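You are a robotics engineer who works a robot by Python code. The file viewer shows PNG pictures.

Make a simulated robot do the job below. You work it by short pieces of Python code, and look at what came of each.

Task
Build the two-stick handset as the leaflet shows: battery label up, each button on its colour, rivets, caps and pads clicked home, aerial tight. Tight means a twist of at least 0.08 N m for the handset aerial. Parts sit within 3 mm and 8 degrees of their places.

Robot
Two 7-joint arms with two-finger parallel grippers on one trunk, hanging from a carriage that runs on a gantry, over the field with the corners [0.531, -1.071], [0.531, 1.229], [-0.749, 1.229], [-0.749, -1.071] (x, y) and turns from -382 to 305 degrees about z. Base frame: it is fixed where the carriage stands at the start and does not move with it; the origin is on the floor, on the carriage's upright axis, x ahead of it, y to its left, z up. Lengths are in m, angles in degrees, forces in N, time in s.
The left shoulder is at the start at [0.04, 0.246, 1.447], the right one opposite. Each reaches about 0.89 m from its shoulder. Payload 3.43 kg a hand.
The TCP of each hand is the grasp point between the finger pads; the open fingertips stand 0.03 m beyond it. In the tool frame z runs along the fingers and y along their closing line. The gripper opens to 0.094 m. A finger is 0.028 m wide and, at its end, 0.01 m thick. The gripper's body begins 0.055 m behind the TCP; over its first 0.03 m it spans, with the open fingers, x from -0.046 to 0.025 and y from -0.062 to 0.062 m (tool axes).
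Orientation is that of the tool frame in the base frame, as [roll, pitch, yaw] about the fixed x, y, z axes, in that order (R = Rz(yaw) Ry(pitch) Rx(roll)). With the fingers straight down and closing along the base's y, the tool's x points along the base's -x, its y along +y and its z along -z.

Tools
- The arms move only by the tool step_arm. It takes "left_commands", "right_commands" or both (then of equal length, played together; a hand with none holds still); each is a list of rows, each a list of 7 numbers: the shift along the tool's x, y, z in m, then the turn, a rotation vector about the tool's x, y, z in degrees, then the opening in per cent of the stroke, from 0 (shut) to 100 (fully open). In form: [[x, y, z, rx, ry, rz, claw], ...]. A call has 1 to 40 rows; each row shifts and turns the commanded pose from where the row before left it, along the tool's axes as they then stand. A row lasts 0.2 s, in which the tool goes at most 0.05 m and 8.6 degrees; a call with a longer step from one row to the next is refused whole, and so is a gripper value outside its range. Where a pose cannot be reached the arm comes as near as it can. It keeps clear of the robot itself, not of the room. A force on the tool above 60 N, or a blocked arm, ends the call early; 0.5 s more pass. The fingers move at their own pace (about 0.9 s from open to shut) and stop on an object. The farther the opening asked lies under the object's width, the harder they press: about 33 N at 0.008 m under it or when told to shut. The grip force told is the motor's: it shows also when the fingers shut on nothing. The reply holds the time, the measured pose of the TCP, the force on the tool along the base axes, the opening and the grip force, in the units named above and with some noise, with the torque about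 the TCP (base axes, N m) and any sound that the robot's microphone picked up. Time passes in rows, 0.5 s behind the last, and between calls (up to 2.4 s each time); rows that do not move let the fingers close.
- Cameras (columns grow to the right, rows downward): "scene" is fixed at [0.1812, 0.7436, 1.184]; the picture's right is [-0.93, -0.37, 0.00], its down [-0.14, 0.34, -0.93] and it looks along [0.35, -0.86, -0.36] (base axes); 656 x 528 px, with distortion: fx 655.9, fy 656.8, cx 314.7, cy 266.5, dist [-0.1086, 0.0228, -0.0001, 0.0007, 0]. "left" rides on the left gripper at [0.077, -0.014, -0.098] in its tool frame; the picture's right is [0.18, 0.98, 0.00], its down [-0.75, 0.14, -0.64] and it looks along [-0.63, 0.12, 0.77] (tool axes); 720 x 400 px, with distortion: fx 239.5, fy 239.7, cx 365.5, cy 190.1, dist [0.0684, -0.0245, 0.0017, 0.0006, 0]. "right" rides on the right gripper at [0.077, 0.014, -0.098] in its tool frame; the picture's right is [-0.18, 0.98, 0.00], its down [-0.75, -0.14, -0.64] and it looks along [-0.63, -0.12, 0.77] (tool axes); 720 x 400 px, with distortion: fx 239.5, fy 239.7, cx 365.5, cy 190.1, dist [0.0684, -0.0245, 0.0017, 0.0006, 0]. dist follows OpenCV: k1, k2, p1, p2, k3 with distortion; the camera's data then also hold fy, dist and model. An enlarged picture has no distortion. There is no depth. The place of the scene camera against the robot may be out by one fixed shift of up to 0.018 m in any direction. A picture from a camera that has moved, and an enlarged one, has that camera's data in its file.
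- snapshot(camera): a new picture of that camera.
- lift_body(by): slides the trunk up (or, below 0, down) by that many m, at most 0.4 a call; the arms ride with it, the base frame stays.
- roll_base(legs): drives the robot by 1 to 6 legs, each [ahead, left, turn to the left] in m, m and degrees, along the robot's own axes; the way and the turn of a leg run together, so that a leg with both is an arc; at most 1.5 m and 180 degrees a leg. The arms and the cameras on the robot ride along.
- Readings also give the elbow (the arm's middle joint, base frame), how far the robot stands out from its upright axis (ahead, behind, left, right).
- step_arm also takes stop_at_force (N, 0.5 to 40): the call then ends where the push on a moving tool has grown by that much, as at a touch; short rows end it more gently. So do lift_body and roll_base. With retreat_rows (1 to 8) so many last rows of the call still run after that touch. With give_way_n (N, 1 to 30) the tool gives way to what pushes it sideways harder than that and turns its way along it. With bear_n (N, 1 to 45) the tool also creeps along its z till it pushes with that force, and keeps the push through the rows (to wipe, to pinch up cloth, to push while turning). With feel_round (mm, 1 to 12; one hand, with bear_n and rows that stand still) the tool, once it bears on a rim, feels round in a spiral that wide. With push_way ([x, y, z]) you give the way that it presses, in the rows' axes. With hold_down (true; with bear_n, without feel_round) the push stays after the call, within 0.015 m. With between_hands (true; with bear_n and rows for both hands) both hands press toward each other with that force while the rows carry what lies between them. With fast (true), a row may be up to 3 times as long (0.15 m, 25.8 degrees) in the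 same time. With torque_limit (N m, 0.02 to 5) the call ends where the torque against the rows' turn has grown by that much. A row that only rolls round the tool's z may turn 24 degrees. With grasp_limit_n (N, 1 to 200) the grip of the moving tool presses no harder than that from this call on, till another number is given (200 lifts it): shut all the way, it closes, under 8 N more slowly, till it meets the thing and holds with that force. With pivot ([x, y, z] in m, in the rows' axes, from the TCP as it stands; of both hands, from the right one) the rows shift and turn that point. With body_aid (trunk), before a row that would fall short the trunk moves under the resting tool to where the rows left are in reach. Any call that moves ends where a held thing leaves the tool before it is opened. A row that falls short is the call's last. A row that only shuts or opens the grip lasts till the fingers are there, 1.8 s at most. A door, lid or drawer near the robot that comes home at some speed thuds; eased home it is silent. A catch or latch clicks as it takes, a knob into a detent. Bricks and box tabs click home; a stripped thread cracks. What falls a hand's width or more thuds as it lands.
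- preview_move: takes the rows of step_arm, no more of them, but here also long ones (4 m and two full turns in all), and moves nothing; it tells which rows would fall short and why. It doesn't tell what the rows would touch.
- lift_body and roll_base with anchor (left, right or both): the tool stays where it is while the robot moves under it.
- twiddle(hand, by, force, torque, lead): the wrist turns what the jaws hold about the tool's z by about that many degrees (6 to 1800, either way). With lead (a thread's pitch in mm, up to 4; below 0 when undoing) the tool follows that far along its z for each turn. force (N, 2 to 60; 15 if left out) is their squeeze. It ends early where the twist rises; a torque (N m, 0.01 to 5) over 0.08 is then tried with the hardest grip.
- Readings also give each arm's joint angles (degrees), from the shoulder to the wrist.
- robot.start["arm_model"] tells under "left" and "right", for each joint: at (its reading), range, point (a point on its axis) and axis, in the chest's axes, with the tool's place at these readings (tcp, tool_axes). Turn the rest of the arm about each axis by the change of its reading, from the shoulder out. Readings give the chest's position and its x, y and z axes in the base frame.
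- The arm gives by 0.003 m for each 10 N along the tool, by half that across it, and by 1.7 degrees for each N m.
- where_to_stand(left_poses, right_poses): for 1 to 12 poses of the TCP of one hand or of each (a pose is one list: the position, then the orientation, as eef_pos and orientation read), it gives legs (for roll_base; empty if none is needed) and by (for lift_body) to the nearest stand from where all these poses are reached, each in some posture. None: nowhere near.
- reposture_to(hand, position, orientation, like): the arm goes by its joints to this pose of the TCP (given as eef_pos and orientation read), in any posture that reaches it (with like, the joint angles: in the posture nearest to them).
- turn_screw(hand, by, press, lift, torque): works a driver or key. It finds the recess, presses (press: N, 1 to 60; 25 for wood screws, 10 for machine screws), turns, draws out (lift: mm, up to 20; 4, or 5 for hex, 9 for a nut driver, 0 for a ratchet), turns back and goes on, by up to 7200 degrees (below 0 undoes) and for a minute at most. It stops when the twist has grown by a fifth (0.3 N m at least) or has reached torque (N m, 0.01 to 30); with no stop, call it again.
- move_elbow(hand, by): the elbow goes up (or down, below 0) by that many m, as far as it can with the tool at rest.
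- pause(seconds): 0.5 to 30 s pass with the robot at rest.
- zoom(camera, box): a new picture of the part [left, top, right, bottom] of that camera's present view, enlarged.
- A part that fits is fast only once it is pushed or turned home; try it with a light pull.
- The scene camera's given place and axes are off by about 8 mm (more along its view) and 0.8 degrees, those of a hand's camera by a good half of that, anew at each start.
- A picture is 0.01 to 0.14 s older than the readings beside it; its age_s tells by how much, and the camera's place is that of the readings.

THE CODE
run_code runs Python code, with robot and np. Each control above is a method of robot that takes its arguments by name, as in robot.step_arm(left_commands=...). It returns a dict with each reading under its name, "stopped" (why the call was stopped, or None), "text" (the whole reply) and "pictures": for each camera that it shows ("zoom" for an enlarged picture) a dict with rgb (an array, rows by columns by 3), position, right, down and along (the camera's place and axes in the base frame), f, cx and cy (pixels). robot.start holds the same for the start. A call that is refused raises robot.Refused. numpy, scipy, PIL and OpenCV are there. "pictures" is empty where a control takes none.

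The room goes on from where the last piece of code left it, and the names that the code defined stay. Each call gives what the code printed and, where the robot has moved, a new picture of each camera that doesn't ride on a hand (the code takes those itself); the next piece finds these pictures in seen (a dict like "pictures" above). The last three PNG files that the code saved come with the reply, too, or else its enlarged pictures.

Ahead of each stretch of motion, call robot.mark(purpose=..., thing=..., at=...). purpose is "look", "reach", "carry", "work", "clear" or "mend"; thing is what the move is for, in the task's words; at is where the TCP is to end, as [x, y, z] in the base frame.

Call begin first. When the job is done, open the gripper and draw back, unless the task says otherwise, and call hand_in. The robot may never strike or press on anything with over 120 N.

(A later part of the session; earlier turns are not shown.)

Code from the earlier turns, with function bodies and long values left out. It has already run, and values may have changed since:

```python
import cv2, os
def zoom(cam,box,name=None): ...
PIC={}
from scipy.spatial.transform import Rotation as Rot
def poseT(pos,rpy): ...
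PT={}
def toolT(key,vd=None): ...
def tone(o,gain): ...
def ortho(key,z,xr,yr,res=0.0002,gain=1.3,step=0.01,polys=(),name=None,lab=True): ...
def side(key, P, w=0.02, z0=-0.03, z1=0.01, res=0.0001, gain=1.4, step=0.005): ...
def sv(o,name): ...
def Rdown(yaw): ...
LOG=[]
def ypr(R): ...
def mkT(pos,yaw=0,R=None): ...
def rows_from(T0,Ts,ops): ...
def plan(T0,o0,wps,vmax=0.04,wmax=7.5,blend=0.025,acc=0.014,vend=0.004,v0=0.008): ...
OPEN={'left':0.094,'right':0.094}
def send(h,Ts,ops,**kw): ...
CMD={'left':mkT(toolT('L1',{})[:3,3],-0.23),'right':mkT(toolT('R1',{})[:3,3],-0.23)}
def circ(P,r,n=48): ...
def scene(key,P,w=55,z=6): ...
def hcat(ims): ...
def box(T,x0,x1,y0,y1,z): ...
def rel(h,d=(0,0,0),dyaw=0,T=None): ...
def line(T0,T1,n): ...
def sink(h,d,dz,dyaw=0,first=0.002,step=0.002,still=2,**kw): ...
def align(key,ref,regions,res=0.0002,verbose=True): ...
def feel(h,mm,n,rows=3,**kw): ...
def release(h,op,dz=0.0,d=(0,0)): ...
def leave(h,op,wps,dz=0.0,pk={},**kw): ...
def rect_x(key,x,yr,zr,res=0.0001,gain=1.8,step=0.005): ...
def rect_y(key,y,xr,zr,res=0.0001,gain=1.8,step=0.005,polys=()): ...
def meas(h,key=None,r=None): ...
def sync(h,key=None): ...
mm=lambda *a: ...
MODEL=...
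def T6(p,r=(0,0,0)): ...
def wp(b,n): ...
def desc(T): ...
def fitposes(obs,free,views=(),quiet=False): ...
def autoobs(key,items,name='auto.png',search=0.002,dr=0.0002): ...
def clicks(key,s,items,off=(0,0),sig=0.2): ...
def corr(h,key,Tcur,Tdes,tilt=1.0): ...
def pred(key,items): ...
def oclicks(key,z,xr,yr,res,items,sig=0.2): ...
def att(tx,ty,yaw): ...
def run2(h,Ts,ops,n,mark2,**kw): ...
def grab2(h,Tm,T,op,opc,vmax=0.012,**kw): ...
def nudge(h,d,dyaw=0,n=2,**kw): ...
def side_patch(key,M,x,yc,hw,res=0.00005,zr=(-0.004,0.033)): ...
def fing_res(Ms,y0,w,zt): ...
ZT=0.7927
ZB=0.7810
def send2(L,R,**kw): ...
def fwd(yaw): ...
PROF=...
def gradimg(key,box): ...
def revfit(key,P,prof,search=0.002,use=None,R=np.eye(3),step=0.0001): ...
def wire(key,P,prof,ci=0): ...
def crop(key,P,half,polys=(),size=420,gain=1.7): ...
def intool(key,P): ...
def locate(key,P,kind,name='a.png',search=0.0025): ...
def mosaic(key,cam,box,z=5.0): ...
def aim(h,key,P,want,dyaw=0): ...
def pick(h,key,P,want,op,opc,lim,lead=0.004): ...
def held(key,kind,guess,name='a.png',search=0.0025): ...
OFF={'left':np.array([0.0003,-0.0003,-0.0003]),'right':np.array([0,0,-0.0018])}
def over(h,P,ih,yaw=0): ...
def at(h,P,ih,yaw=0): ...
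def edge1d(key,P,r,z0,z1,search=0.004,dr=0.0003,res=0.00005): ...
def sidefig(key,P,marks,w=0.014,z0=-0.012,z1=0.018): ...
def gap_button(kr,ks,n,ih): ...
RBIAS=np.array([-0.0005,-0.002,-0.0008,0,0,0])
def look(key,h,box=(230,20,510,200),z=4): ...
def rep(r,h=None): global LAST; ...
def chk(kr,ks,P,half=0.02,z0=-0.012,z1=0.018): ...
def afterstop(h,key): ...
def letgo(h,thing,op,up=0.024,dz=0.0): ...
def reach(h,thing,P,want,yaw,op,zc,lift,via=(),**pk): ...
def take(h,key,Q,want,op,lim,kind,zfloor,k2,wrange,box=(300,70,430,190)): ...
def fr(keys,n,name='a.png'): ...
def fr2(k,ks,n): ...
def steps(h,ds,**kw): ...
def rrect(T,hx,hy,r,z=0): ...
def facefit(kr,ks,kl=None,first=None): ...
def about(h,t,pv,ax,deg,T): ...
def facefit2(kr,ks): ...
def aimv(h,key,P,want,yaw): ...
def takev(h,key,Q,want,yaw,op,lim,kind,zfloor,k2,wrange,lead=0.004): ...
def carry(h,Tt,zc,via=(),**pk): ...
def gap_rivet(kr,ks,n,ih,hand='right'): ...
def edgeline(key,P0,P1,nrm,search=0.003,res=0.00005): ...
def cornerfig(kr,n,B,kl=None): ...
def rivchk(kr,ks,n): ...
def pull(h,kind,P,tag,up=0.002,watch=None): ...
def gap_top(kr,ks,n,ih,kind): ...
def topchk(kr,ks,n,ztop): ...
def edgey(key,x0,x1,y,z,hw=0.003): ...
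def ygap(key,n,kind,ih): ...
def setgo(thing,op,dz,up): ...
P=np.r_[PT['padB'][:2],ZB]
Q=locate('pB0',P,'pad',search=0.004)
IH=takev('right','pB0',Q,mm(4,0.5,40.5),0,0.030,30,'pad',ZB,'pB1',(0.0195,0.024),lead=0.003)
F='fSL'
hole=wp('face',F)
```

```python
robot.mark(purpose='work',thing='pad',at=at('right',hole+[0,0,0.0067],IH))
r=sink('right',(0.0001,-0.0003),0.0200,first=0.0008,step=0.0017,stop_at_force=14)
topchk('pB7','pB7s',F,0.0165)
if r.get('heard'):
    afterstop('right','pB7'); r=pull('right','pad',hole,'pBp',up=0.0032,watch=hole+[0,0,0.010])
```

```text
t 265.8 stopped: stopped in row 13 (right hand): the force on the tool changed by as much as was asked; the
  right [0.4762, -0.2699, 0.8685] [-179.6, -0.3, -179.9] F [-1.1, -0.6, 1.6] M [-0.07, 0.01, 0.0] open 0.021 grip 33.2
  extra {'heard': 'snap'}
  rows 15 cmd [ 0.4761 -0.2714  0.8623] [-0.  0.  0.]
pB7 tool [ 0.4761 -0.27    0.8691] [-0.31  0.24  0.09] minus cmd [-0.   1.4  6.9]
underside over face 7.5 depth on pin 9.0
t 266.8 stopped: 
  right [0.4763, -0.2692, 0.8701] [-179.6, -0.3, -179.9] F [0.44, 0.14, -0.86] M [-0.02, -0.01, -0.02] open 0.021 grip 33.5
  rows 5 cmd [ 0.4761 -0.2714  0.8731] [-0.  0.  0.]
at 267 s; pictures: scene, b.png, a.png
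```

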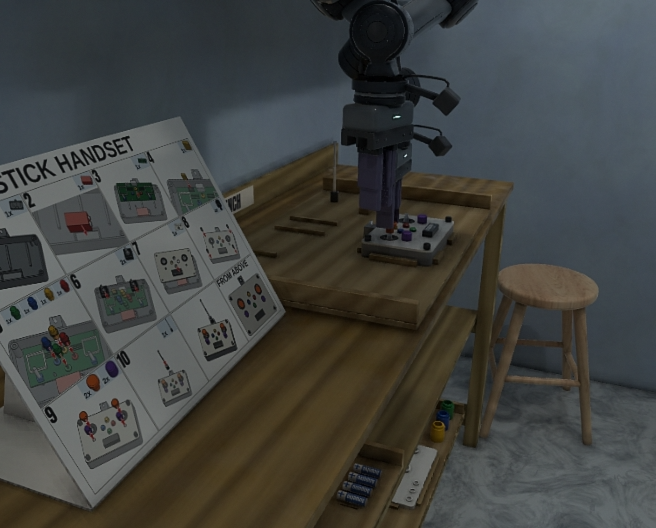

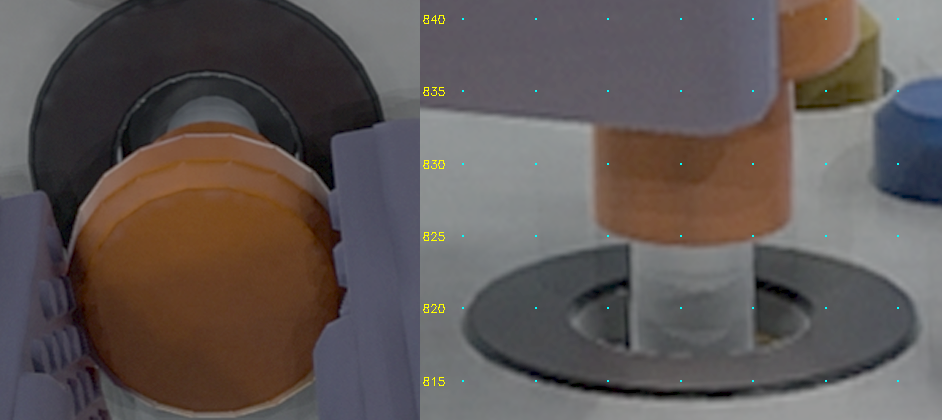

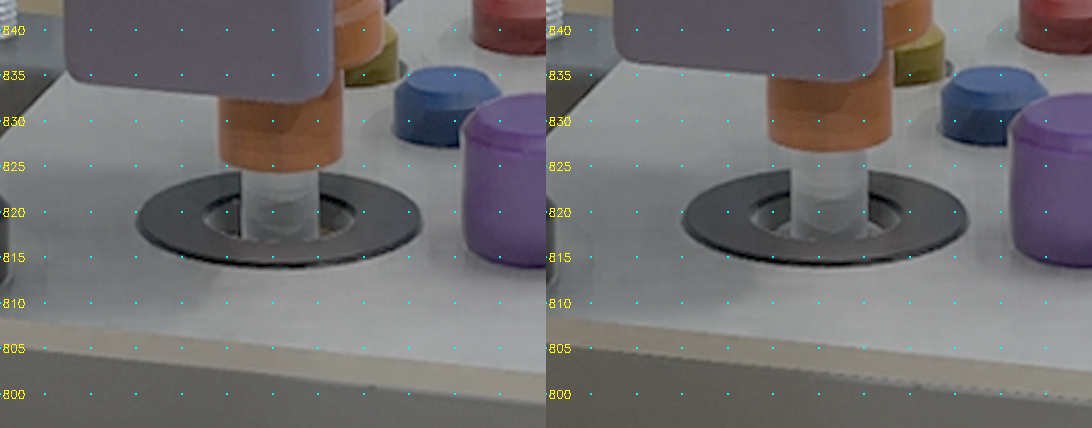

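```python
setgo('pad',0.030,-0.0034,0.016)
scene('pB9s',hole+[0,0,0.01],w=55)
P=np.r_[PT['padA'][:2],ZT]
reach('right','pad',P,mm(6,0,40.0),90,0.030,0.895,0.028)
look('pA0','right',(290,20,470,170),5)
Q=locate('pA0',P,'pad',search=0.004); print(LAST['right_joint angles'])
sv(hcat([ortho('pA0',0.8245,(0.59,0.66),(-0.635,-0.565),res=0.00014,step=0.005),sidefig('pB9s',hole,[],w=0.022,z0=-0.007,z1=0.03)]),'b.png')
```

```text
t 268.9 stopped: 
  right [0.4765, -0.2698, 0.8869] [-179.6, -0.3, -179.9] F [-0.5, 0.9, -1.4] M [0.02, -0.03, 0.0] open 0.0302 grip 0.1
  rows 6 cmd [ 0.4761 -0.2714  0.8891] [-0.  0.  0.]
t 272.5 stopped: 
  right [0.6281, -0.5868, 0.8593] [179.7, -0.3, -89.7] F [-0.9, 0.1, -0.3] M [0.0, 0.02, -0.01] open 0.0302 grip 0.1
  rows 17 cmd [ 0.6254 -0.5891  0.8607] [-0.  0. 90.]
pA0 tool [ 0.626  -0.5892  0.8603] [-0.25  0.33 90.21] minus cmd [ 0.6 -0.1 -0.4]
found [ 0.6253 -0.5979  0.7927] shift [-0.4 -0.8  0. ] in tool [ 8.41  0.29 67.63]
[62.0, 46.5, -108.9, 74.9, -47.6, -8.9, 27.8]
at 273 s; pictures: scene, a.png, b.png
```

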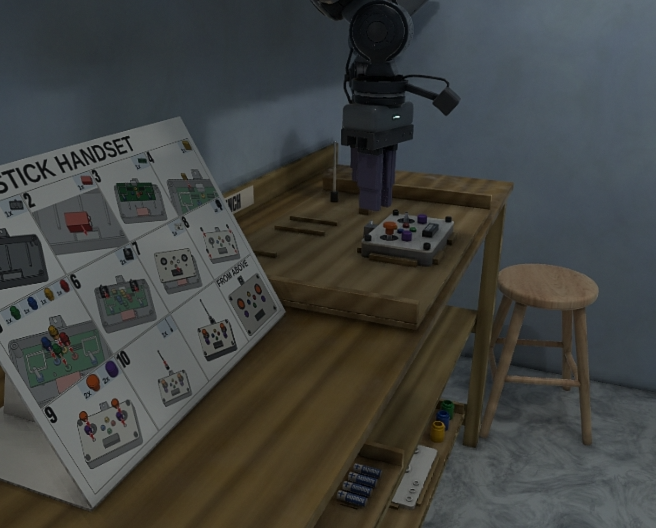

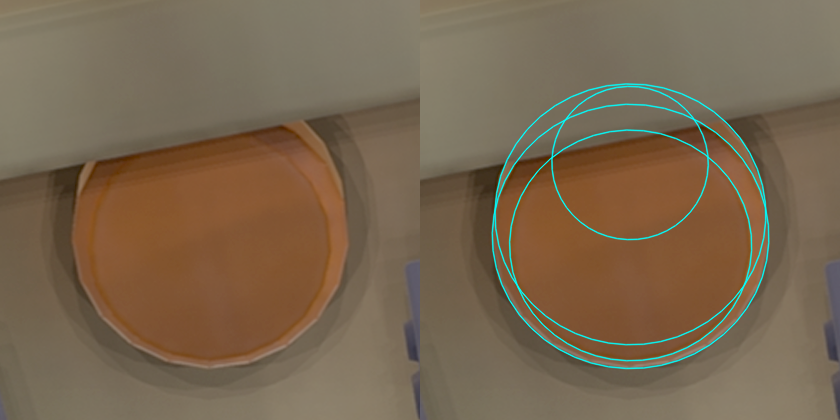

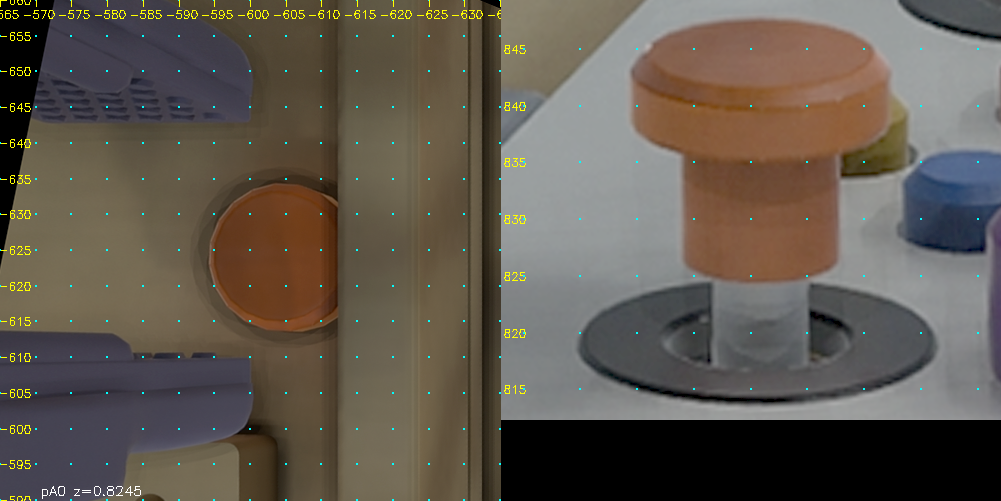

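```python
IH=takev('right','pA0',Q,mm(4.8,0,39.8),90,0.030,30,'pad',ZT,'pA1',(0.0195,0.024),lead=0.004)
print(IH)
```

```text
move [ -0.65  -3.91 -27.79]
t 274.4 stopped: 
  right [0.6271, -0.5906, 0.8311] [179.7, -0.3, -89.8] F [-0.08, 0.17, 0.08] M [0.0, 0.01, -0.02] open 0.0214 grip 32.8
  rows 7 cmd [ 0.6248 -0.593   0.8329] [-0.  0. 90.]
pA1 tool [ 0.6259 -0.594   0.8334] [-0.39  0.23 90.18] minus cmd [ 1.1 -1.   0.5]
found [ 0.6258 -0.5986  0.7935] shift [0.1 0.5 0. ] in tool [ 4.3  -0.1  39.99]
[ 0.0043 -0.0001  0.04  ]
at 274 s; pictures: scene, h.png
```

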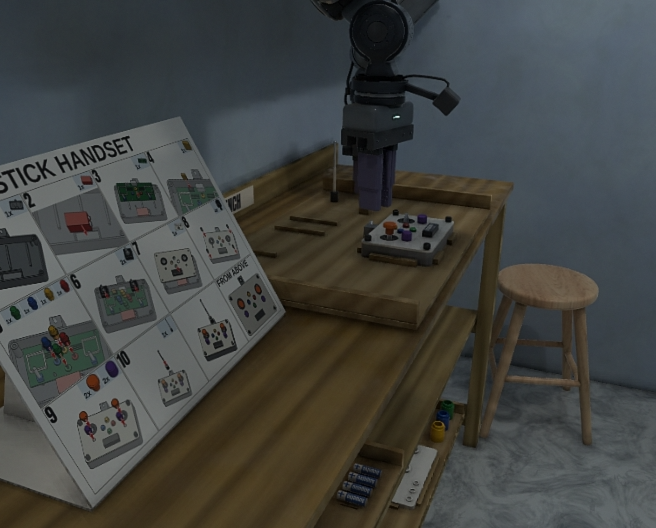

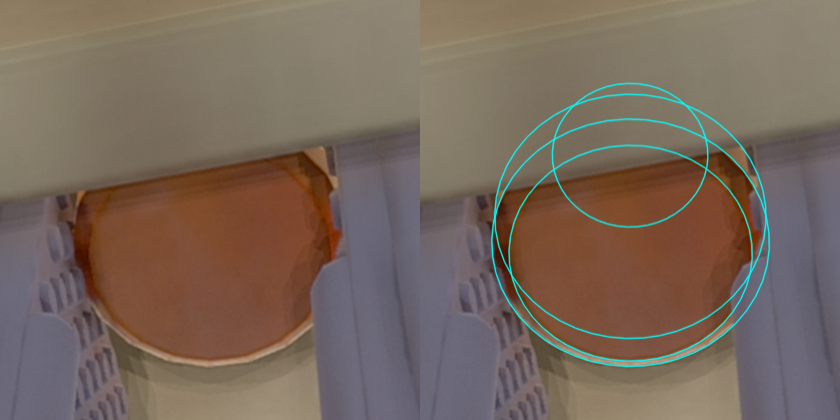

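```python
F='fSR'; hole=wp('face',F)
robot.mark(purpose='carry',thing='pad',at=at('right',hole+[0,0,0.0067],IH))
carry('right',over('right',hole+[-0.0003,-0.0025,0.0165+0.0048],IH),0.895)
look('pA2','right',(290,50,440,170),5); scene('pA2s',hole+[0,0,0.015],w=55)
g=gap_top('pA2','pA2s',F,IH,'pad')
```

```text
t 278.5 stopped: 
  right [0.477, -0.3723, 0.879] [-179.7, -0.3, -179.7] F [0.1, -0.1, 0.1] M [0.03, 0.03, 0.0] open 0.0214 grip 33.6
  rows 18 cmd [ 0.4764 -0.3749  0.8806] [-0.  0.  0.]
pA2 tool [ 0.4755 -0.3735  0.8799] [-0.35  0.45  0.38] minus cmd [-0.9  1.4 -0.7]
hand: dx -0.43 dy -0.44 height 4.1; scene dx -0.27 / -0.40 (pin 0.70, part 0.32 / 0.20 r6.70)
at 278 s; pictures: scene, a.png
```

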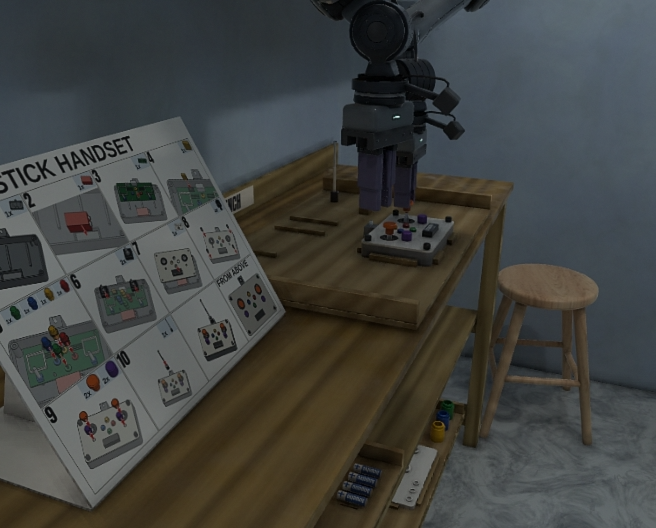

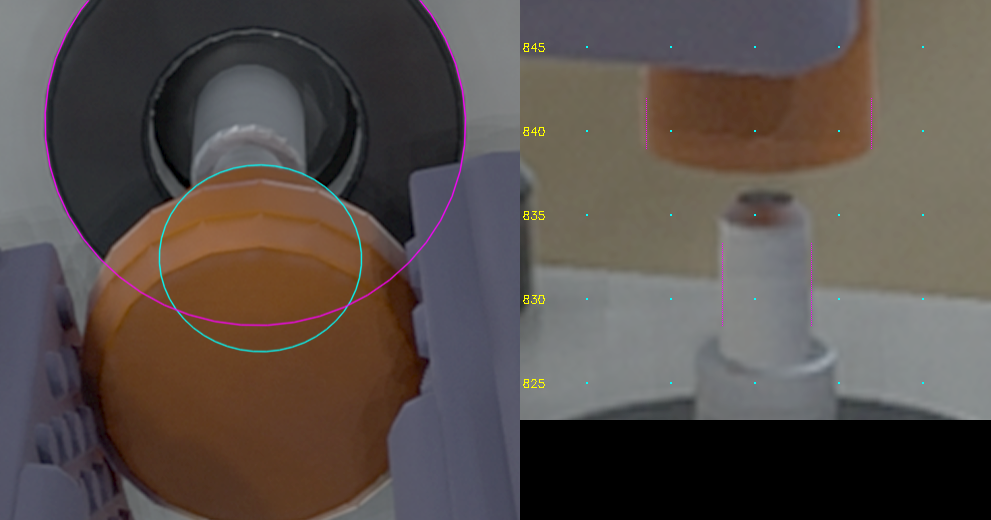

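```python
robot.mark(purpose='work',thing='pad',at=at('right',hole+[0,0,0.0067],IH))
r=sink('right',(-0.0001,-0.0005),0.0215,first=0.0006,step=0.0017,stop_at_force=14)
topchk('pA7','pA7s',F,0.0165)
if r.get('heard'):
    afterstop('right','pA7'); r=pull('right','pad',hole,'pAp',up=0.0036,watch=hole+[0,0,0.010])
```

```text
t 281.6 stopped: stopped in row 13 (right hand): the force on the tool changed by as much as was asked; the
  right [0.4777, -0.3725, 0.8655] [-179.8, -0.3, -179.7] F [0.3, 0.0, 1.4] M [0.01, 0.02, -0.02] open 0.0214 grip 32.9
  extra {'heard': 'snap'}
  rows 16 cmd [ 0.4763 -0.3754  0.8591] [-0.  0.  0.]
pA7 tool [ 0.4768 -0.374   0.8669] [-0.25  0.47  0.37] minus cmd [0.5 1.4 7.8]
underside over face 7.3 depth on pin 9.2
t 282.6 stopped: 
  right [0.4769, -0.3734, 0.8689] [-179.6, -0.4, -179.6] F [0.3, -0.52, -1.65] M [0.01, -0.07, -0.02] open 0.0214 grip 33.7
  rows 5 cmd [ 0.4763 -0.3754  0.871 ] [-0.  0.  0.]
at 283 s; pictures: scene, b.png, a.png
```

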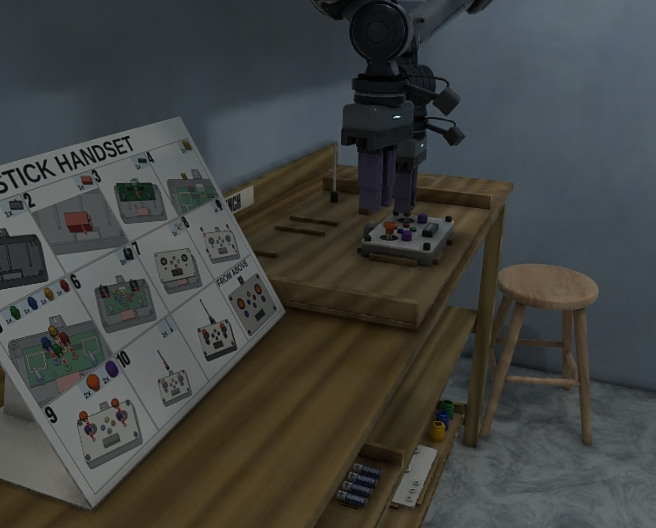

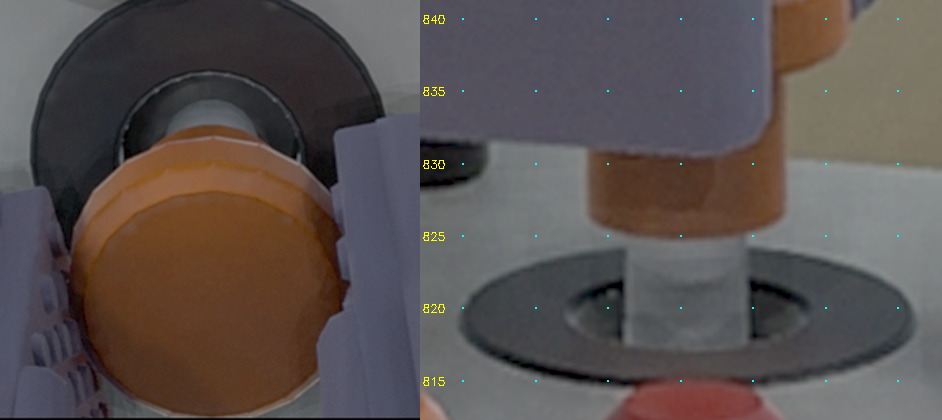

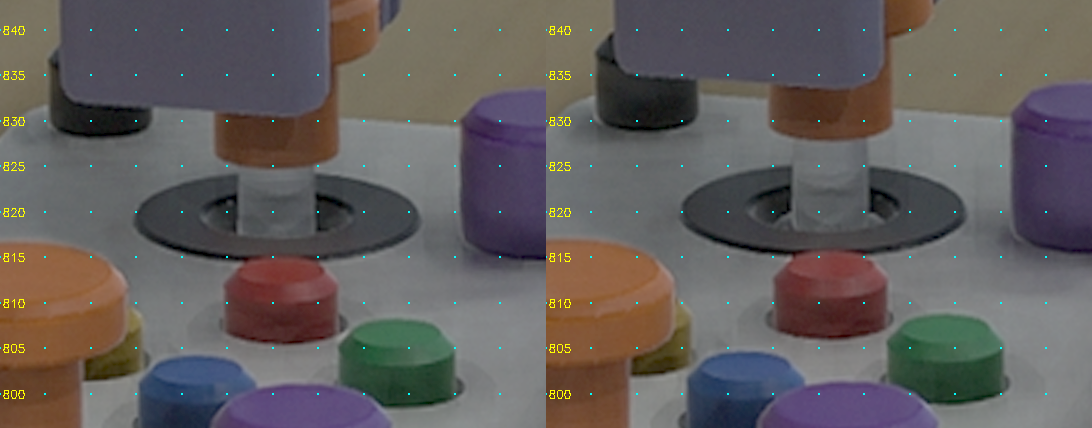

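```python
A=np.r_[PT['aerT'][:2],ZT]
scene('aS0',A+[0,0,0.065],w=55)
o=side('aS0',A,0.016,-0.008,0.140,res=0.00016,gain=1.9,step=0.01); 
for r_,z0,z1 in ((0.0085,0.004,0.016),(0.003,0.03,0.045),(0.003,0.055,0.07),(0.0023,0.08,0.095),(0.0023,0.105,0.12),(0.003,0.126,0.129)):
    c,rr,e=edge1d('aS0',A,r_,z0,z1,0.003,dr=0.0008); print(z0,z1,round(c*1e3,2),round(rr*1e3,2))
print(e)
St=wp('shell','stud') if 'stud' in MODEL['shell'] else PT['stud']; print(St)
sv(hcat([o,side('cB0s',St,0.02,-0.02,0.012,res=0.00007,gain=1.9),crop('T0',St-[0,0,0.005],0.02,size=500)]),'a.png')
```

```text
0.004 0.016 -0.05 8.6
0.03 0.045 -0.0 3.0
0.055 0.07 -0.0 2.95
0.08 0.095 -0.05 2.05
0.105 0.12 -0.1 1.95
0.126 0.129 1.1 2.35
[-0.9307 -0.3658  0.    ]
[ 0.523  -0.3229  0.8283]
at 283 s; pictures: a.png
```

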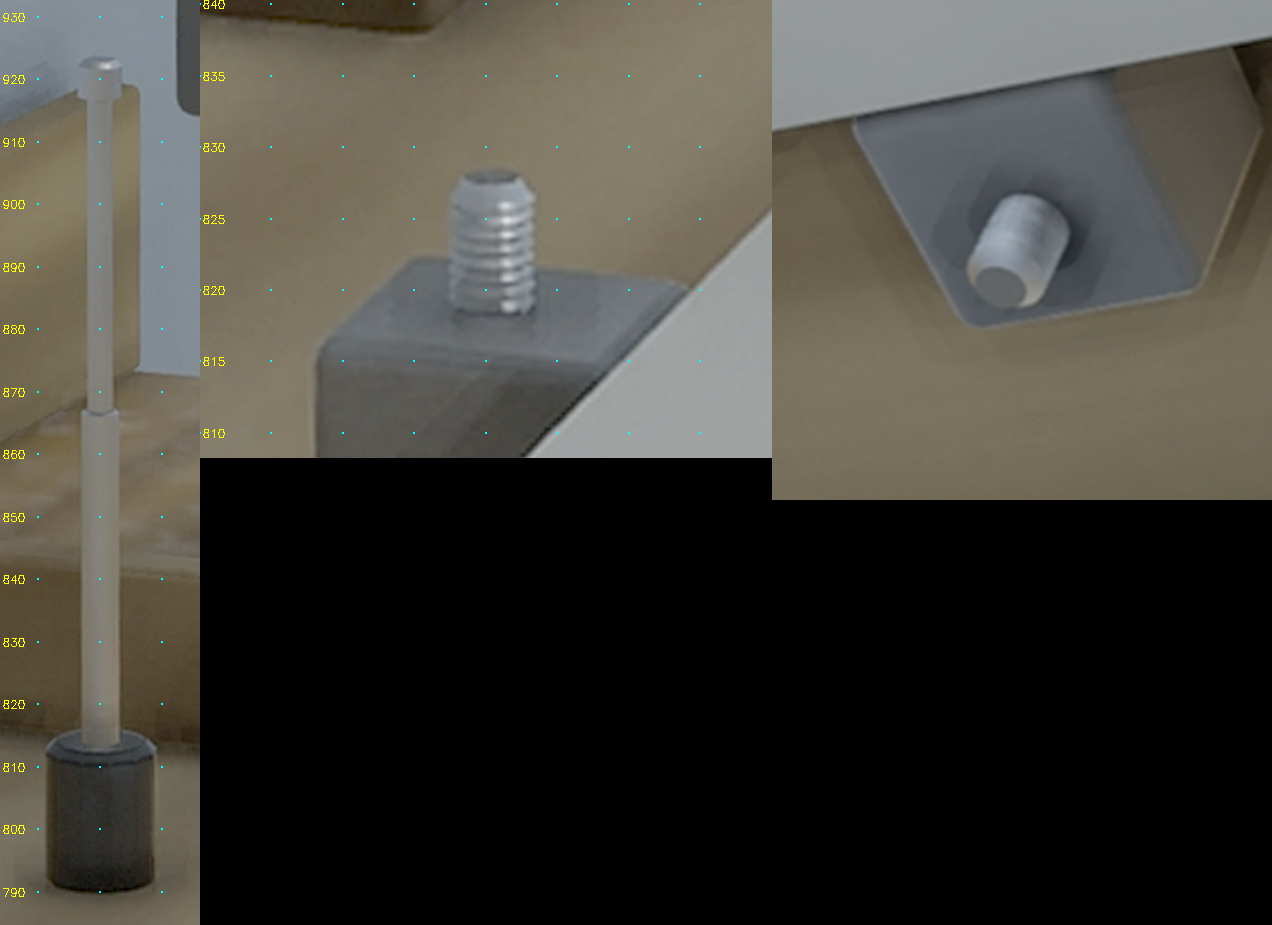

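```python
setgo('pad',0.030,-0.0036,0.016)
PROF['aerial']=[(0.0085,0.0),(0.0085,0.0198),(0.0073,0.021)]
YA=21.5; WA=mm(0,0,83.0)
robot.mark(purpose='reach',thing='aerial',at=at('right',A,WA,YA))
Tt=over('right',A+[0,-0.0015,0.010],WA,YA); b=Tt.copy(); b[2,3]=0.970
a=rel('right',[0.004,-0.003,0.018]); m=mkT(b[:3,3]+[-0.055,0.043,0.0],YA*0.8)
wps=[(a,0.030),(m,0.030),(b,0.030),(Tt,0.030)]
Ts,ops=plan(CMD['right'],OPEN['right'],wps,blend=0.016,v0=0.012,vmax=0.032)
print(np.array([T[:3,3] for T in Ts]))
pv=robot.preview_move(right_commands=rows_from(CMD['right'],Ts,ops))['text']; print(pv)
assert 'every row is in reach' in pv
send('right',Ts,ops)
look('a0','right',(290,40,440,170),5); scene('a0s',A+[0,0,0.065],w=55)
Q=locate('a0',A,'aerial',search=0.004)
sv(side('a0s',A,0.03,-0.008,0.150,res=0.00018,gain=1.9,step=0.01),'b.png')
```

```text
t 284.4 stopped: 
  right [0.477, -0.3731, 0.8856] [-179.8, -0.4, -180.0] F [-0.3, -0.3, 0.2] M [0.01, -0.01, 0.0] open 0.0297 grip 0.0
  rows 6 cmd [ 0.4763 -0.3754  0.887 ] [-0.  0.  0.]
[[ 0.4789 -0.3774  0.8983]
 [ 0.4942 -0.3895  0.9114]
 [ 0.5175 -0.408   0.9222]
 [ 0.5408 -0.4265  0.933 ]
 [ 0.5641 -0.445   0.9438]
 [ 0.5874 -0.4635  0.9546]
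 [ 0.6108 -0.482   0.9654]
 [ 0.635  -0.5011  0.97  ]
 [ 0.6599 -0.5206  0.97  ]
 [ 0.6755 -0.5327  0.958 ]
 [ 0.6757 -0.5329  0.9267]
 [ 0.6757 -0.5329  0.9033]
 [ 0.6757 -0.5329  0.8897]
 [ 0.6757 -0.5329  0.8857]]
every row is in reach
t 286.8 stopped: stopped in row 10 (right hand): the arm was blocked; the commanded pose is now the measure
  right [0.642, -0.5035, 0.9678] [-179.6, -0.5, -161.1] F [0.0, -0.2, 0.2] M [0.04, -0.01, -0.01] open 0.0297 grip 0.0
  extra {'the right forearm leant on something, up to 16 N': '', 'stops so far': 1}
  rows 14 cmd [ 0.6757 -0.5329  0.8857] [-0.   0.  21.5]
a0 tool [ 0.6409 -0.5061  0.9678] [-0.56  0.33 19.03] minus cmd [-34.8  26.8  82.1]
found [ 0.6746 -0.5333  0.7927] shift [-1.4  0.1  0. ] in tool [-24.49 -35.43 175.21]
at 287 s; pictures: scene, a.png, b.png
```

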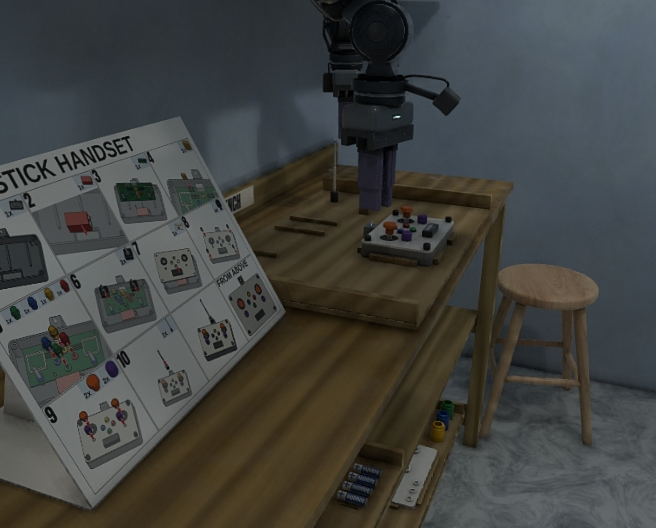

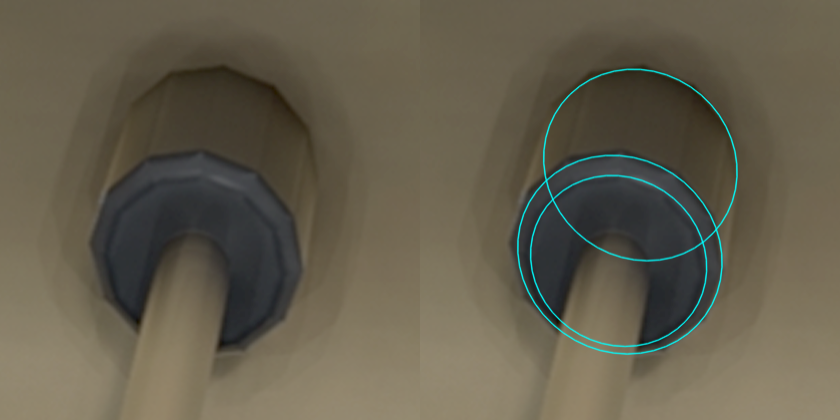

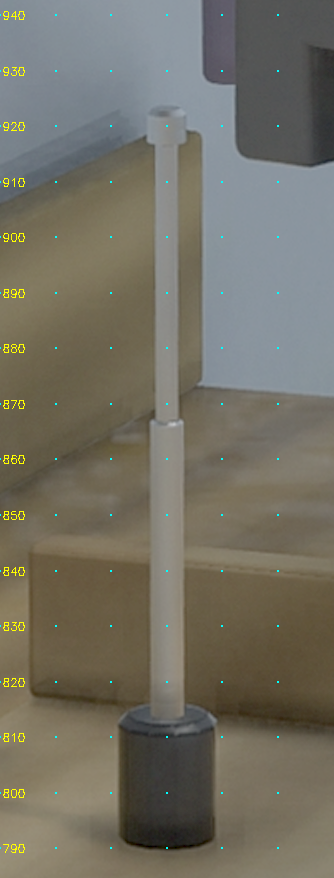

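```python
print(LAST['text'])
print(robot.start['arm_model']['right'])
print([k for k in PIC])
ims=[]
for c in ('left','right'):
    p=robot.snapshot(camera=c)['pictures'][c]; ims.append(tone(p['rgb'],1.5))
sv(np.vstack(ims),'a.png')
p=zoom('scene',[200,0,480,225]); sv(tone(p['rgb'],2.0),'b.png')
sv(np.vstack([tone(robot.start['pictures'][c]['rgb'],1.6) for c in ('left','right') if c in robot.start['pictures']]),'c.png')
```

```text
t: 286.8
left_eef_pos: [0.4286, -0.0498, 0.9652]
left_orientation: [179.6, 0.0, 165.5]
left_contact_force: [-0.3, -0.6, 0.2]
left_moment: [0.0, 0.0, 0.0]
left_opening: 0.0161
left_gripper_force: 0.1
left_joint angles: [59.3, 41.5, -105.8, 125.0, -72.3, -39.5, 156.3]
left_elbow: [0.4632, 0.2291, 1.3037]
right_eef_pos: [0.642, -0.5035, 0.9678]
right_orientation: [-179.6, -0.5, -161.1]
right_contact_force: [0.0, -0.2, 0.2]
right_moment: [0.04, -0.01, -0.01]
right_opening: 0.0297
right_gripper_force: 0.0
right_joint angles: [60.5, 46.6, -86.0, 90.0, -72.2, -20.0, 110.3]
right_elbow: [0.4532, -0.692, 1.3255]
right joints allow a turn about the tool's z of: [60.0, -300.0]
the right forearm leant on something, up to 16 N
trunk travel left (down, up): [-0.603, 0.178]
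robot x, y, heading: [0.1907, -0.2165, -0.3]
stands out: [0.532, 0.094, 0.522, 0.544]
chest position: [0.1918, -0.2203, 1.4512]
chest axes: [[1.0, -0.004, -0.0001], [0.004, 1.0, 0.0], [0.0001, 0.0, 1.0]]
stops so far: 1
stopped in row 10 (right hand): the arm was blocked; the commanded pose is now the measured one
{'at': [-3.45, 84.08, -9.25, 125.77, -83.15, -12.27, 125.31], 'range': [[-66.0, 170.0], [-23.0, 147.0], [-147.0, 147.0], [2.0, 144.0], [-84.0, 84.0], [-115.0, 115.0], [-172.0, 172.0]], 'point': [[0.04, -0.1732, 0.0], [0.04, -0.2462, 0.0], [0.0394, -0.3473, -0.0104], [0.0684, -0.5827, -0.0417], [0.3112, -0.4392, -0.0816], [0.3015, -0.4258, -0.158], [0.3015, -0.4259, -0.213]], 'axis': [[0.0, -1.0, 0.0], [-0.9982, 0.0, 0.0602], [-0.0062, -0.9947, -0.103], [0.2195, -0.1018, 0.9703], [0.5652, -0.7974, -0.2116], [0.8157, 0.5784, -0.001], [-0.0003, -0.0013, -1.0]], 'slides': [False, False, False, False, False, False, False], 'tcp': [0.3015, -0.426, -0.348], 'tool_axes': [[-1.0, -0.0005, 0.0003], [-0.0005, 1.0, -0.0013], [-0.0003, -0.0013, -1.0]]}
['s_cr', 'l_cr', 'r_far', 'S0', 'L0', 'R0', 'Lf', 'Rf', 'Lf1', 'Lf2', 'Rf1', 'Rf2', 'Sfull', 'Lfull', 'L1', 'R1', 'L2', 'L3', 'S3', 'L4', 'L5', 'S5', 'L5b', 'L6', 'S6', 'S6b', 'L7', 'S7', 'L8', 'S8', 'L9', 'S9', 'L10', 'S10', 'L11', 'S11', 'L12', 'L13', 'L14', 'S14', 'L15', 'S15', 'L16', 'S16', 'L17', 'S17', 'L18', 'L19', 'S19', 'L20', 'S20', 'L21', 'S21', 'L22', 'S22', 'L23', 'L24', 'S24', 'L25', 'S25', 'L26', 'S26', 'L27', 'S27', 'L28', 'R2', 'R3', 'R4', 'S4r', 'R5', 'S5r', 'R6', 'S6r', 'R7', 'R8', 'R9', 'S9r', 'R10', 'S10r', 'R11', 'R12', 'R13', 'S13r', 'R14', 'S14r', 'R15', 'R16', 'R17', 'S17r', 'R18', 'S18r', 'L30', 'R19', 'L31', 'L32', 'S32', 'R20', 'L33', 'R21', 'L34', 'R22', 'L35', 'R23', 'L36', 'R24', 'L37', 'L38', 'L39',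 'S39', 'L40', 'S40', 'L41', 'S41', 'L42', 'S42', 'L43', 'R25', 'R26', 'R27', 'S27r', 'L44', 'R28', 'S28r', 'R29', 'S29r', 'R30', 'S30r', 'L45', 'S31r', 'R31', 'R32', 'S32r', 'R33', 'R34', 'S34r', 'R35', 'S35r', 'L46', 'R36', 'S36r', 'R37', 'S37r', 'R38', 'S38r', 'P1a', 'P1b', 'rC0', 'L_a', 'rC1', 'rC2', 'rC2s', 'rC3', 'rC3s', 'rC4', 'rC4s', 'rCpa', 'rCpb', 'rB0', 'rB1', 'rB2', 'rB2s', 'rB3', 'rB3s', 'rB4', 'rB4s', 'rBpa', 'rBpb', 'sD', 'rD0', 'rD1', 'rD1s', 'rD2', 'rD2s', 'rD3', 'rD3s', 'rD4', 'rD4s', 'rDpa', 'rDpb', 'T0', 'T0l', 'T0s', 'cA0', 'cA0s', 'cA1', 'cA1s', 'cA2', 'cA2s', 'cA4', 'cA4s', 'cA5', 'cA6', 'cA6s', 'cA7', 'cA7s', 'cA8', 'cA8s', 'cApa', 'cApb', 'cAqa', 'cAqb', 'cB0', 'cB0s', 'cB1', 'cB2', 'cB2s', 'cB2w', 'cB3', 'cB3s', 'cB3w', 'cB4', 'cB4s', 'cB7', 'cB7s', 'cBpa', 'cBpb', 'pB0', 'pB1', 'pB2', 'pB2s', 'pB2w', 'pB3', 'pB3s', 'pB7', 'pB7s', 'pBpa', 'pBpb', 'pB9s', 'pA0', 'pA1', 'pA2', 'pA2s', 'pA7', 'pA7s', 'pApa', 'pApb', 'aS0', 'a0', 'a0s']
at 287 s; pictures: a.png, b.png, c.png
```

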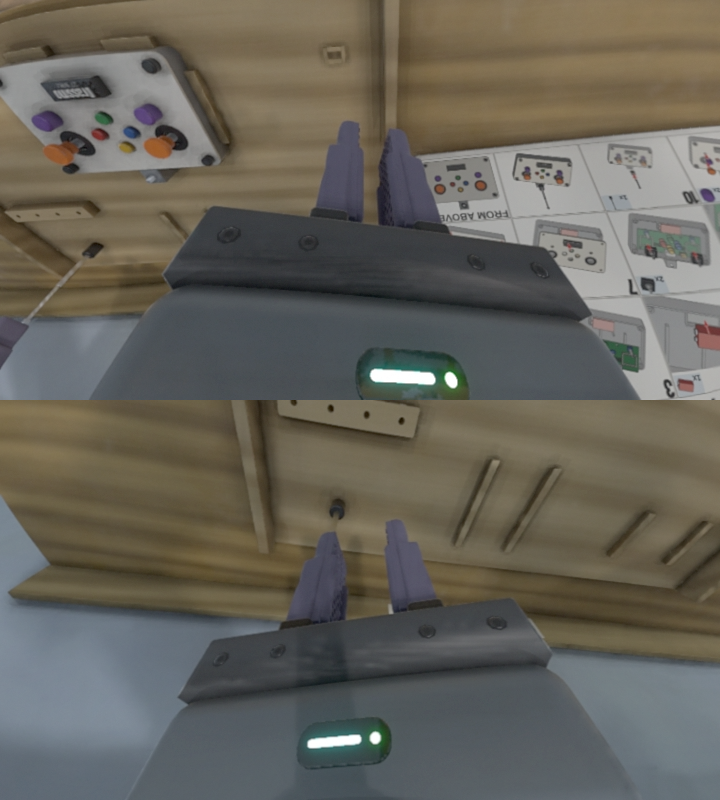

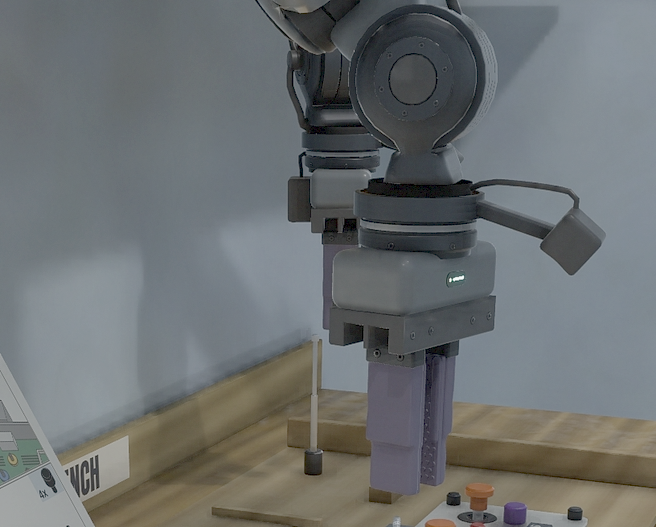

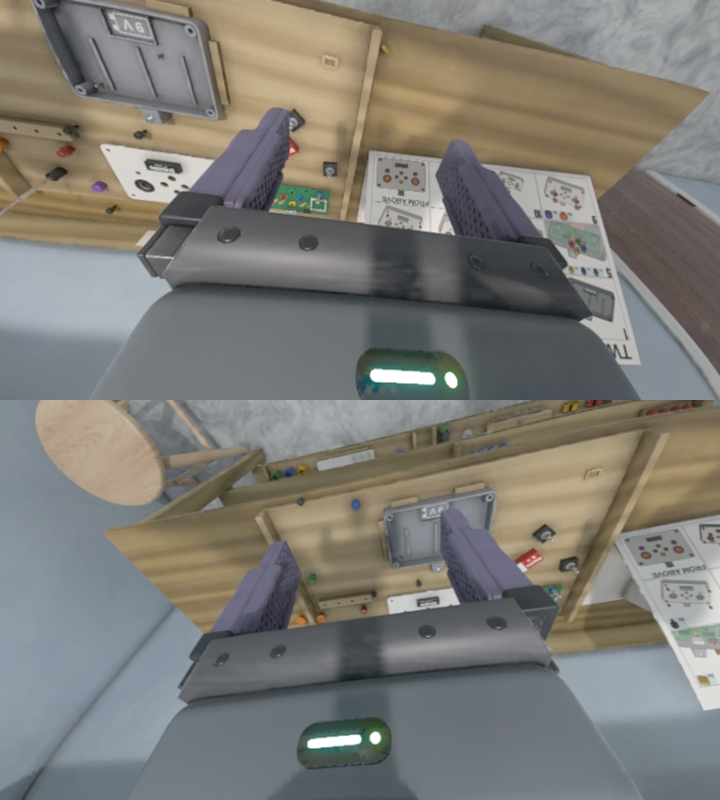

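```python
AM=robot.start['arm_model']['right']
def links(r,h='right'):
    am=robot.start['arm_model'][h]; q=np.array(r[h+'_joint angles']); C=np.array(r['chest axes']).T; c=np.array(r['chest position'])
    R=np.eye(3); t=np.zeros(3); out=[]
    for i in range(7):
        p=np.array(am['point'][i]); a=np.array(am['axis'][i]); out.append(c+C@(R@p+t))
        Ri=Rot.from_rotvec(a/np.linalg.norm(a)*np.radians(q[i]-am['at'][i])).as_matrix()
        t=R@(p-Ri@p)+t; R=R@Ri
    out.append(c+C@(R@np.array(am['tcp'])+t)); return np.array(out)
print(links(LAST).round(3))
for r in LOG:
    if 'right_joint angles' in r:
        L=links(r)
        if L[4][0]>0.57: print(r['t'],'elbow',L[3].round(3),'wrist',L[4].round(3),'tcp',L[7].round(3),r['stands out'])
for r in LOG:
    if 'left_joint angles' in r:
        L=links(r,'left')
        if L[4][0]>0.57: print('L',r['t'],'elbow',L[3].round(3),'wrist',L[4].round(3),'tcp',L[7].round(3))
p=robot.snapshot(camera='scene')['pictures']['scene']
a=cv2.resize(robot.start['pictures']['scene']['rgb'][:200],None,fx=2,fy=2,interpolation=cv2.INTER_CUBIC); b=cv2.resize(p['rgb'][:200],None,fx=2,fy=2,interpolation=cv2.INTER_CUBIC)
sv(np.vstack([np.clip(a*2.2,0,255),np.clip(b*2.2,0,255)]).astype(np.uint8),'a.png')
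```

```text
[[ 0.231 -0.394  1.451]
 [ 0.231 -0.467  1.451]
 [ 0.291 -0.541  1.417]
 [ 0.453 -0.692  1.327]
 [ 0.661 -0.522  1.233]
 [ 0.644 -0.502  1.159]
 [ 0.643 -0.502  1.104]
 [ 0.643 -0.503  0.969]]
100.6 elbow [ 0.409 -0.654  1.227] wrist [ 0.64  -0.536  1.11 ] tcp [ 0.625 -0.494  0.856] [0.502, 0.094, 0.31, 0.514]
102.8 elbow [ 0.41  -0.645  1.221] wrist [ 0.639 -0.536  1.092] tcp [ 0.628 -0.494  0.837] [0.499, 0.094, 0.31, 0.504]
112.0 elbow [ 0.353 -0.738  1.279] wrist [ 0.574 -0.69   1.105] tcp [ 0.571 -0.666  0.841] [0.441, 0.094, 0.309, 0.59]
114.0 elbow [ 0.357 -0.73   1.268] wrist [ 0.573 -0.688  1.087] tcp [ 0.571 -0.664  0.823] [0.441, 0.094, 0.309, 0.582]
153.8 elbow [ 0.459 -0.565  1.216] wrist [ 0.647 -0.379  1.109] tcp [ 0.621 -0.341  0.858] [0.519, 0.094, 0.522, 0.423]
155.5 elbow [ 0.456 -0.556  1.21 ] wrist [ 0.646 -0.382  1.088] tcp [ 0.62  -0.342  0.835] [0.516, 0.094, 0.522, 0.414]
168.0 elbow [ 0.429 -0.603  1.209] wrist [ 0.596 -0.399  1.103] tcp [ 0.567 -0.358  0.854] [0.471, 0.094, 0.522, 0.46]
169.6 elbow [ 0.427 -0.596  1.205] wrist [ 0.597 -0.399  1.086] tcp [ 0.568 -0.358  0.836] [0.47, 0.094, 0.522, 0.453]
194.1 elbow [ 0.428 -0.662  1.254] wrist [ 0.601 -0.486  1.111] tcp [ 0.579 -0.454  0.854] [0.473, 0.094, 0.522, 0.515]
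195.8 elbow [ 0.427 -0.658  1.248] wrist [ 0.6   -0.49   1.096] tcp [ 0.58  -0.457  0.838] [0.47, 0.094, 0.522, 0.51]
207.2 elbow [ 0.514 -0.463  1.262] wrist [ 0.748 -0.453  1.1  ] tcp [ 0.771 -0.485  0.842] [0.634, 0.094, 0.522, 0.32]
209.1 elbow [ 0.506 -0.464  1.25 ] wrist [ 0.734 -0.46   1.08 ] tcp [ 0.77  -0.491  0.828] [0.634, 0.094, 0.522, 0.323]
221.6 elbow [ 0.498 -0.584  1.276] wrist [ 0.709 -0.483  1.113] tcp [ 0.701 -0.471  0.846] [0.574, 0.094, 0.522, 0.435]
223.4 elbow [ 0.498 -0.571  1.267] wrist [ 0.709 -0.484  1.097] tcp [ 0.702 -0.474  0.829] [0.572, 0.094, 0.522, 0.422]
256.4 elbow [ 0.426 -0.694  1.289] wrist [ 0.644 -0.663  1.108] tcp [ 0.64  -0.654  0.84 ] [0.498, 0.094, 0.521, 0.54]
258.0 elbow [ 0.431 -0.682  1.277] wrist [ 0.644 -0.66   1.089] tcp [ 0.641 -0.652  0.822] [0.497, 0.094, 0.522, 0.527]
272.5 elbow [ 0.451 -0.692  1.321] wrist [ 0.635 -0.595  1.126] tcp [ 0.628 -0.586  0.859] [0.499, 0.094, 0.522, 0.548]
274.4 elbow [ 0.453 -0.679  1.304] wrist [ 0.633 -0.598  1.099] tcp [ 0.627 -0.59   0.831] [0.497, 0.094, 0.522, 0.534]
286.8 elbow [ 0.453 -0.692  1.327] wrist [ 0.661 -0.522  1.233] tcp [ 0.643 -0.503  0.969] [0.532, 0.094, 0.522, 0.544]
L 40.4 elbow [ 0.355 -0.02   1.133] wrist [ 0.614 -0.11   1.056] tcp [ 0.689 -0.132  0.854]
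L 41.7 elbow [ 0.363 -0.022  1.136] wrist [ 0.616 -0.112  1.043] tcp [ 0.69  -0.133  0.835]
at 287 s; pictures: a.png
```

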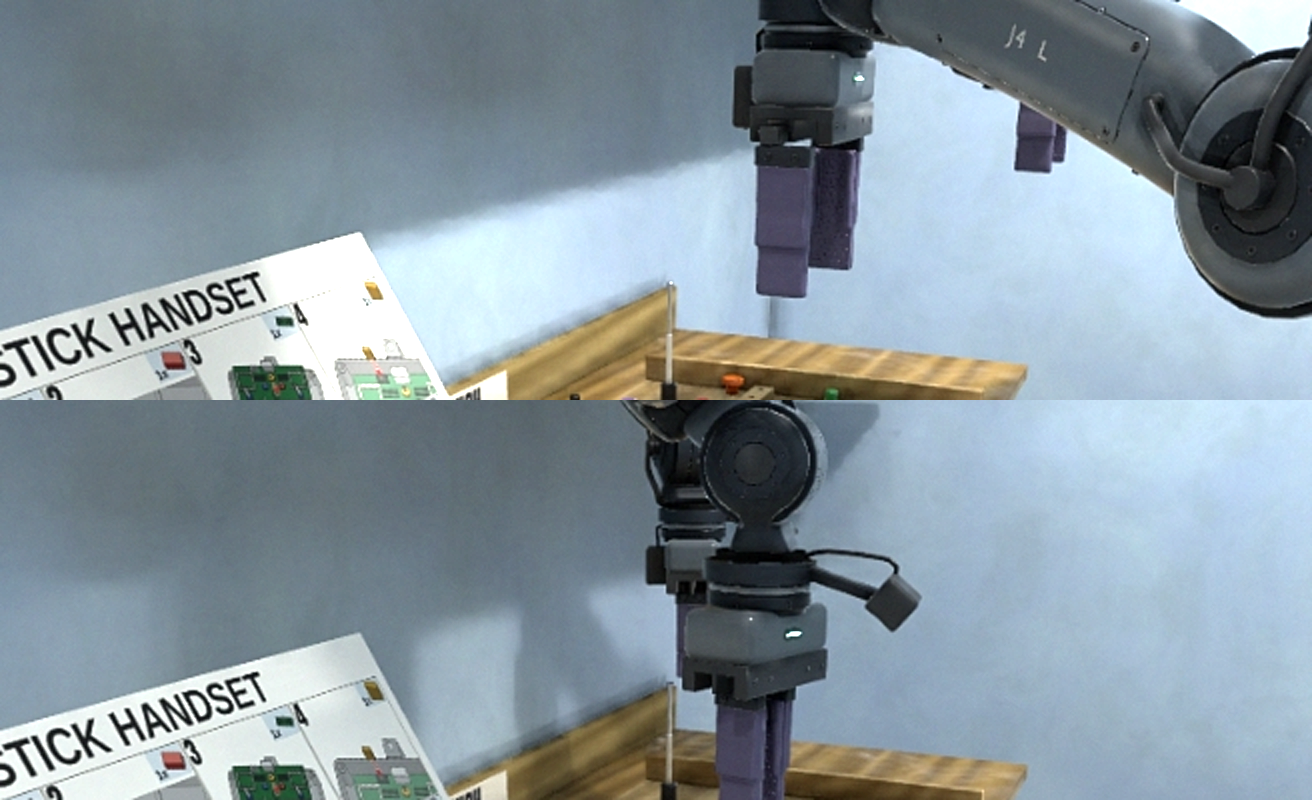

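```python
Tm=poseT(np.array(LAST['right_eef_pos']),LAST['right_orientation'])
print(ypr(Tm[:3,:3]), ypr(toolT('a0')[:3,:3]), toolT('a0')[:3,3])
CMD['right']=mkT(0.5*(toolT('a0')[:3,3]+meas('right')[:3,3]+RBIAS[:3])-OFF['right'],R=Tm[:3,:3]); print(CMD['right'][:3,3])
Tt=over('right',A+[0,0,0.005],WA,YA); f=-Rdown(YA)[:,0]
w1=mkT(CMD['right'][:3,3]+[-0.008,-0.004,-0.030],YA); w2=mkT(Tt[:3,3]-0.040*f+[0,0,0.002],YA)
Ts,ops=plan(CMD['right'],0.030,[(w1,0.030),(w2,0.030),(Tt,0.030)],blend=0.014,v0=0.008,vmax=0.02)
for T in Ts: print(T[:3,3], ((T[:3,:3].T@(A+[0,0,0.130]-T[:3,3]-OFF['right']))*1e3).round(1))
print(robot.preview_move(right_commands=rows_from(CMD['right'],Ts,ops))['text'])
```

```text
[-0.5404  0.3435 18.9034] [-0.5577  0.3282 19.0285] [ 0.6409 -0.5061  0.9678]
[ 0.6404 -0.5038  0.9681]
[ 0.6384 -0.5048  0.9608] [-26.4 -37.4  38.1]
[ 0.6341 -0.5079  0.9427] [-30.3 -36.9  20. ]
[ 0.6337 -0.516   0.9262] [-33.4 -29.7   3.5]
[ 0.6354 -0.5268  0.9106] [-35.8 -19.1 -12.1]
[ 0.6371 -0.5375  0.895 ] [-38.1  -8.4 -27.7]
[ 0.6437 -0.5429  0.8839] [-34.   -1.  -38.8]
[ 0.6599 -0.5376  0.8815] [-16.9  -0.  -41.2]
[ 0.6722 -0.5328  0.8809] [ -3.8   0.  -41.8]
[ 0.6757 -0.5314  0.8807] [  0.   0. -42.]
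every row is in reach
at 287 s; pictures: scene
```

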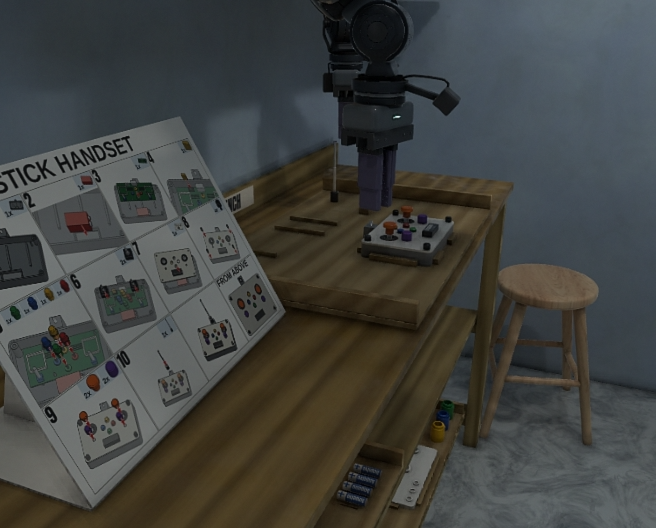

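```python
robot.mark(purpose='mend',thing='aerial',at=at('right',A+[0,0,0.005],WA,YA))
r=send('right',Ts,ops)
look('a1','right',(290,40,440,170),5); scene('a1s',A+[0,0,0.065],w=55)
Q=locate('a1',A,'aerial',search=0.004)
sv(side('a1s',A,0.03,-0.008,0.150,res=0.00018,gain=1.9,step=0.01),'b.png')
print(links(LAST).round(3)[3:5], LAST['right_joint angles'])
```

```text
t 288.8 stopped: 
  right [0.6784, -0.531, 0.8804] [179.9, -0.1, -158.1] F [0.1, -0.1, 0.2] M [-0.01, 0.01, -0.03] open 0.0297 grip 0.0
  extra {'stops so far': 1}
  rows 9 cmd [ 0.6757 -0.5314  0.8807] [-0.   0.  21.5]
a1 tool [ 0.6758 -0.5314  0.8808] [ 0.    0.2  21.87] minus cmd [ 0.1 -0.   0.1]
found [ 0.6743 -0.5323  0.7927] shift [-1.7  1.1  0. ] in tool [ 1.49 -0.37 88.14]
[[ 0.464 -0.655  1.291]
 [ 0.687 -0.551  1.146]] [55.4, 38.7, -88.3, 66.6, -60.2, -16.0, 91.1]
at 289 s; pictures: scene, a.png, b.png
```

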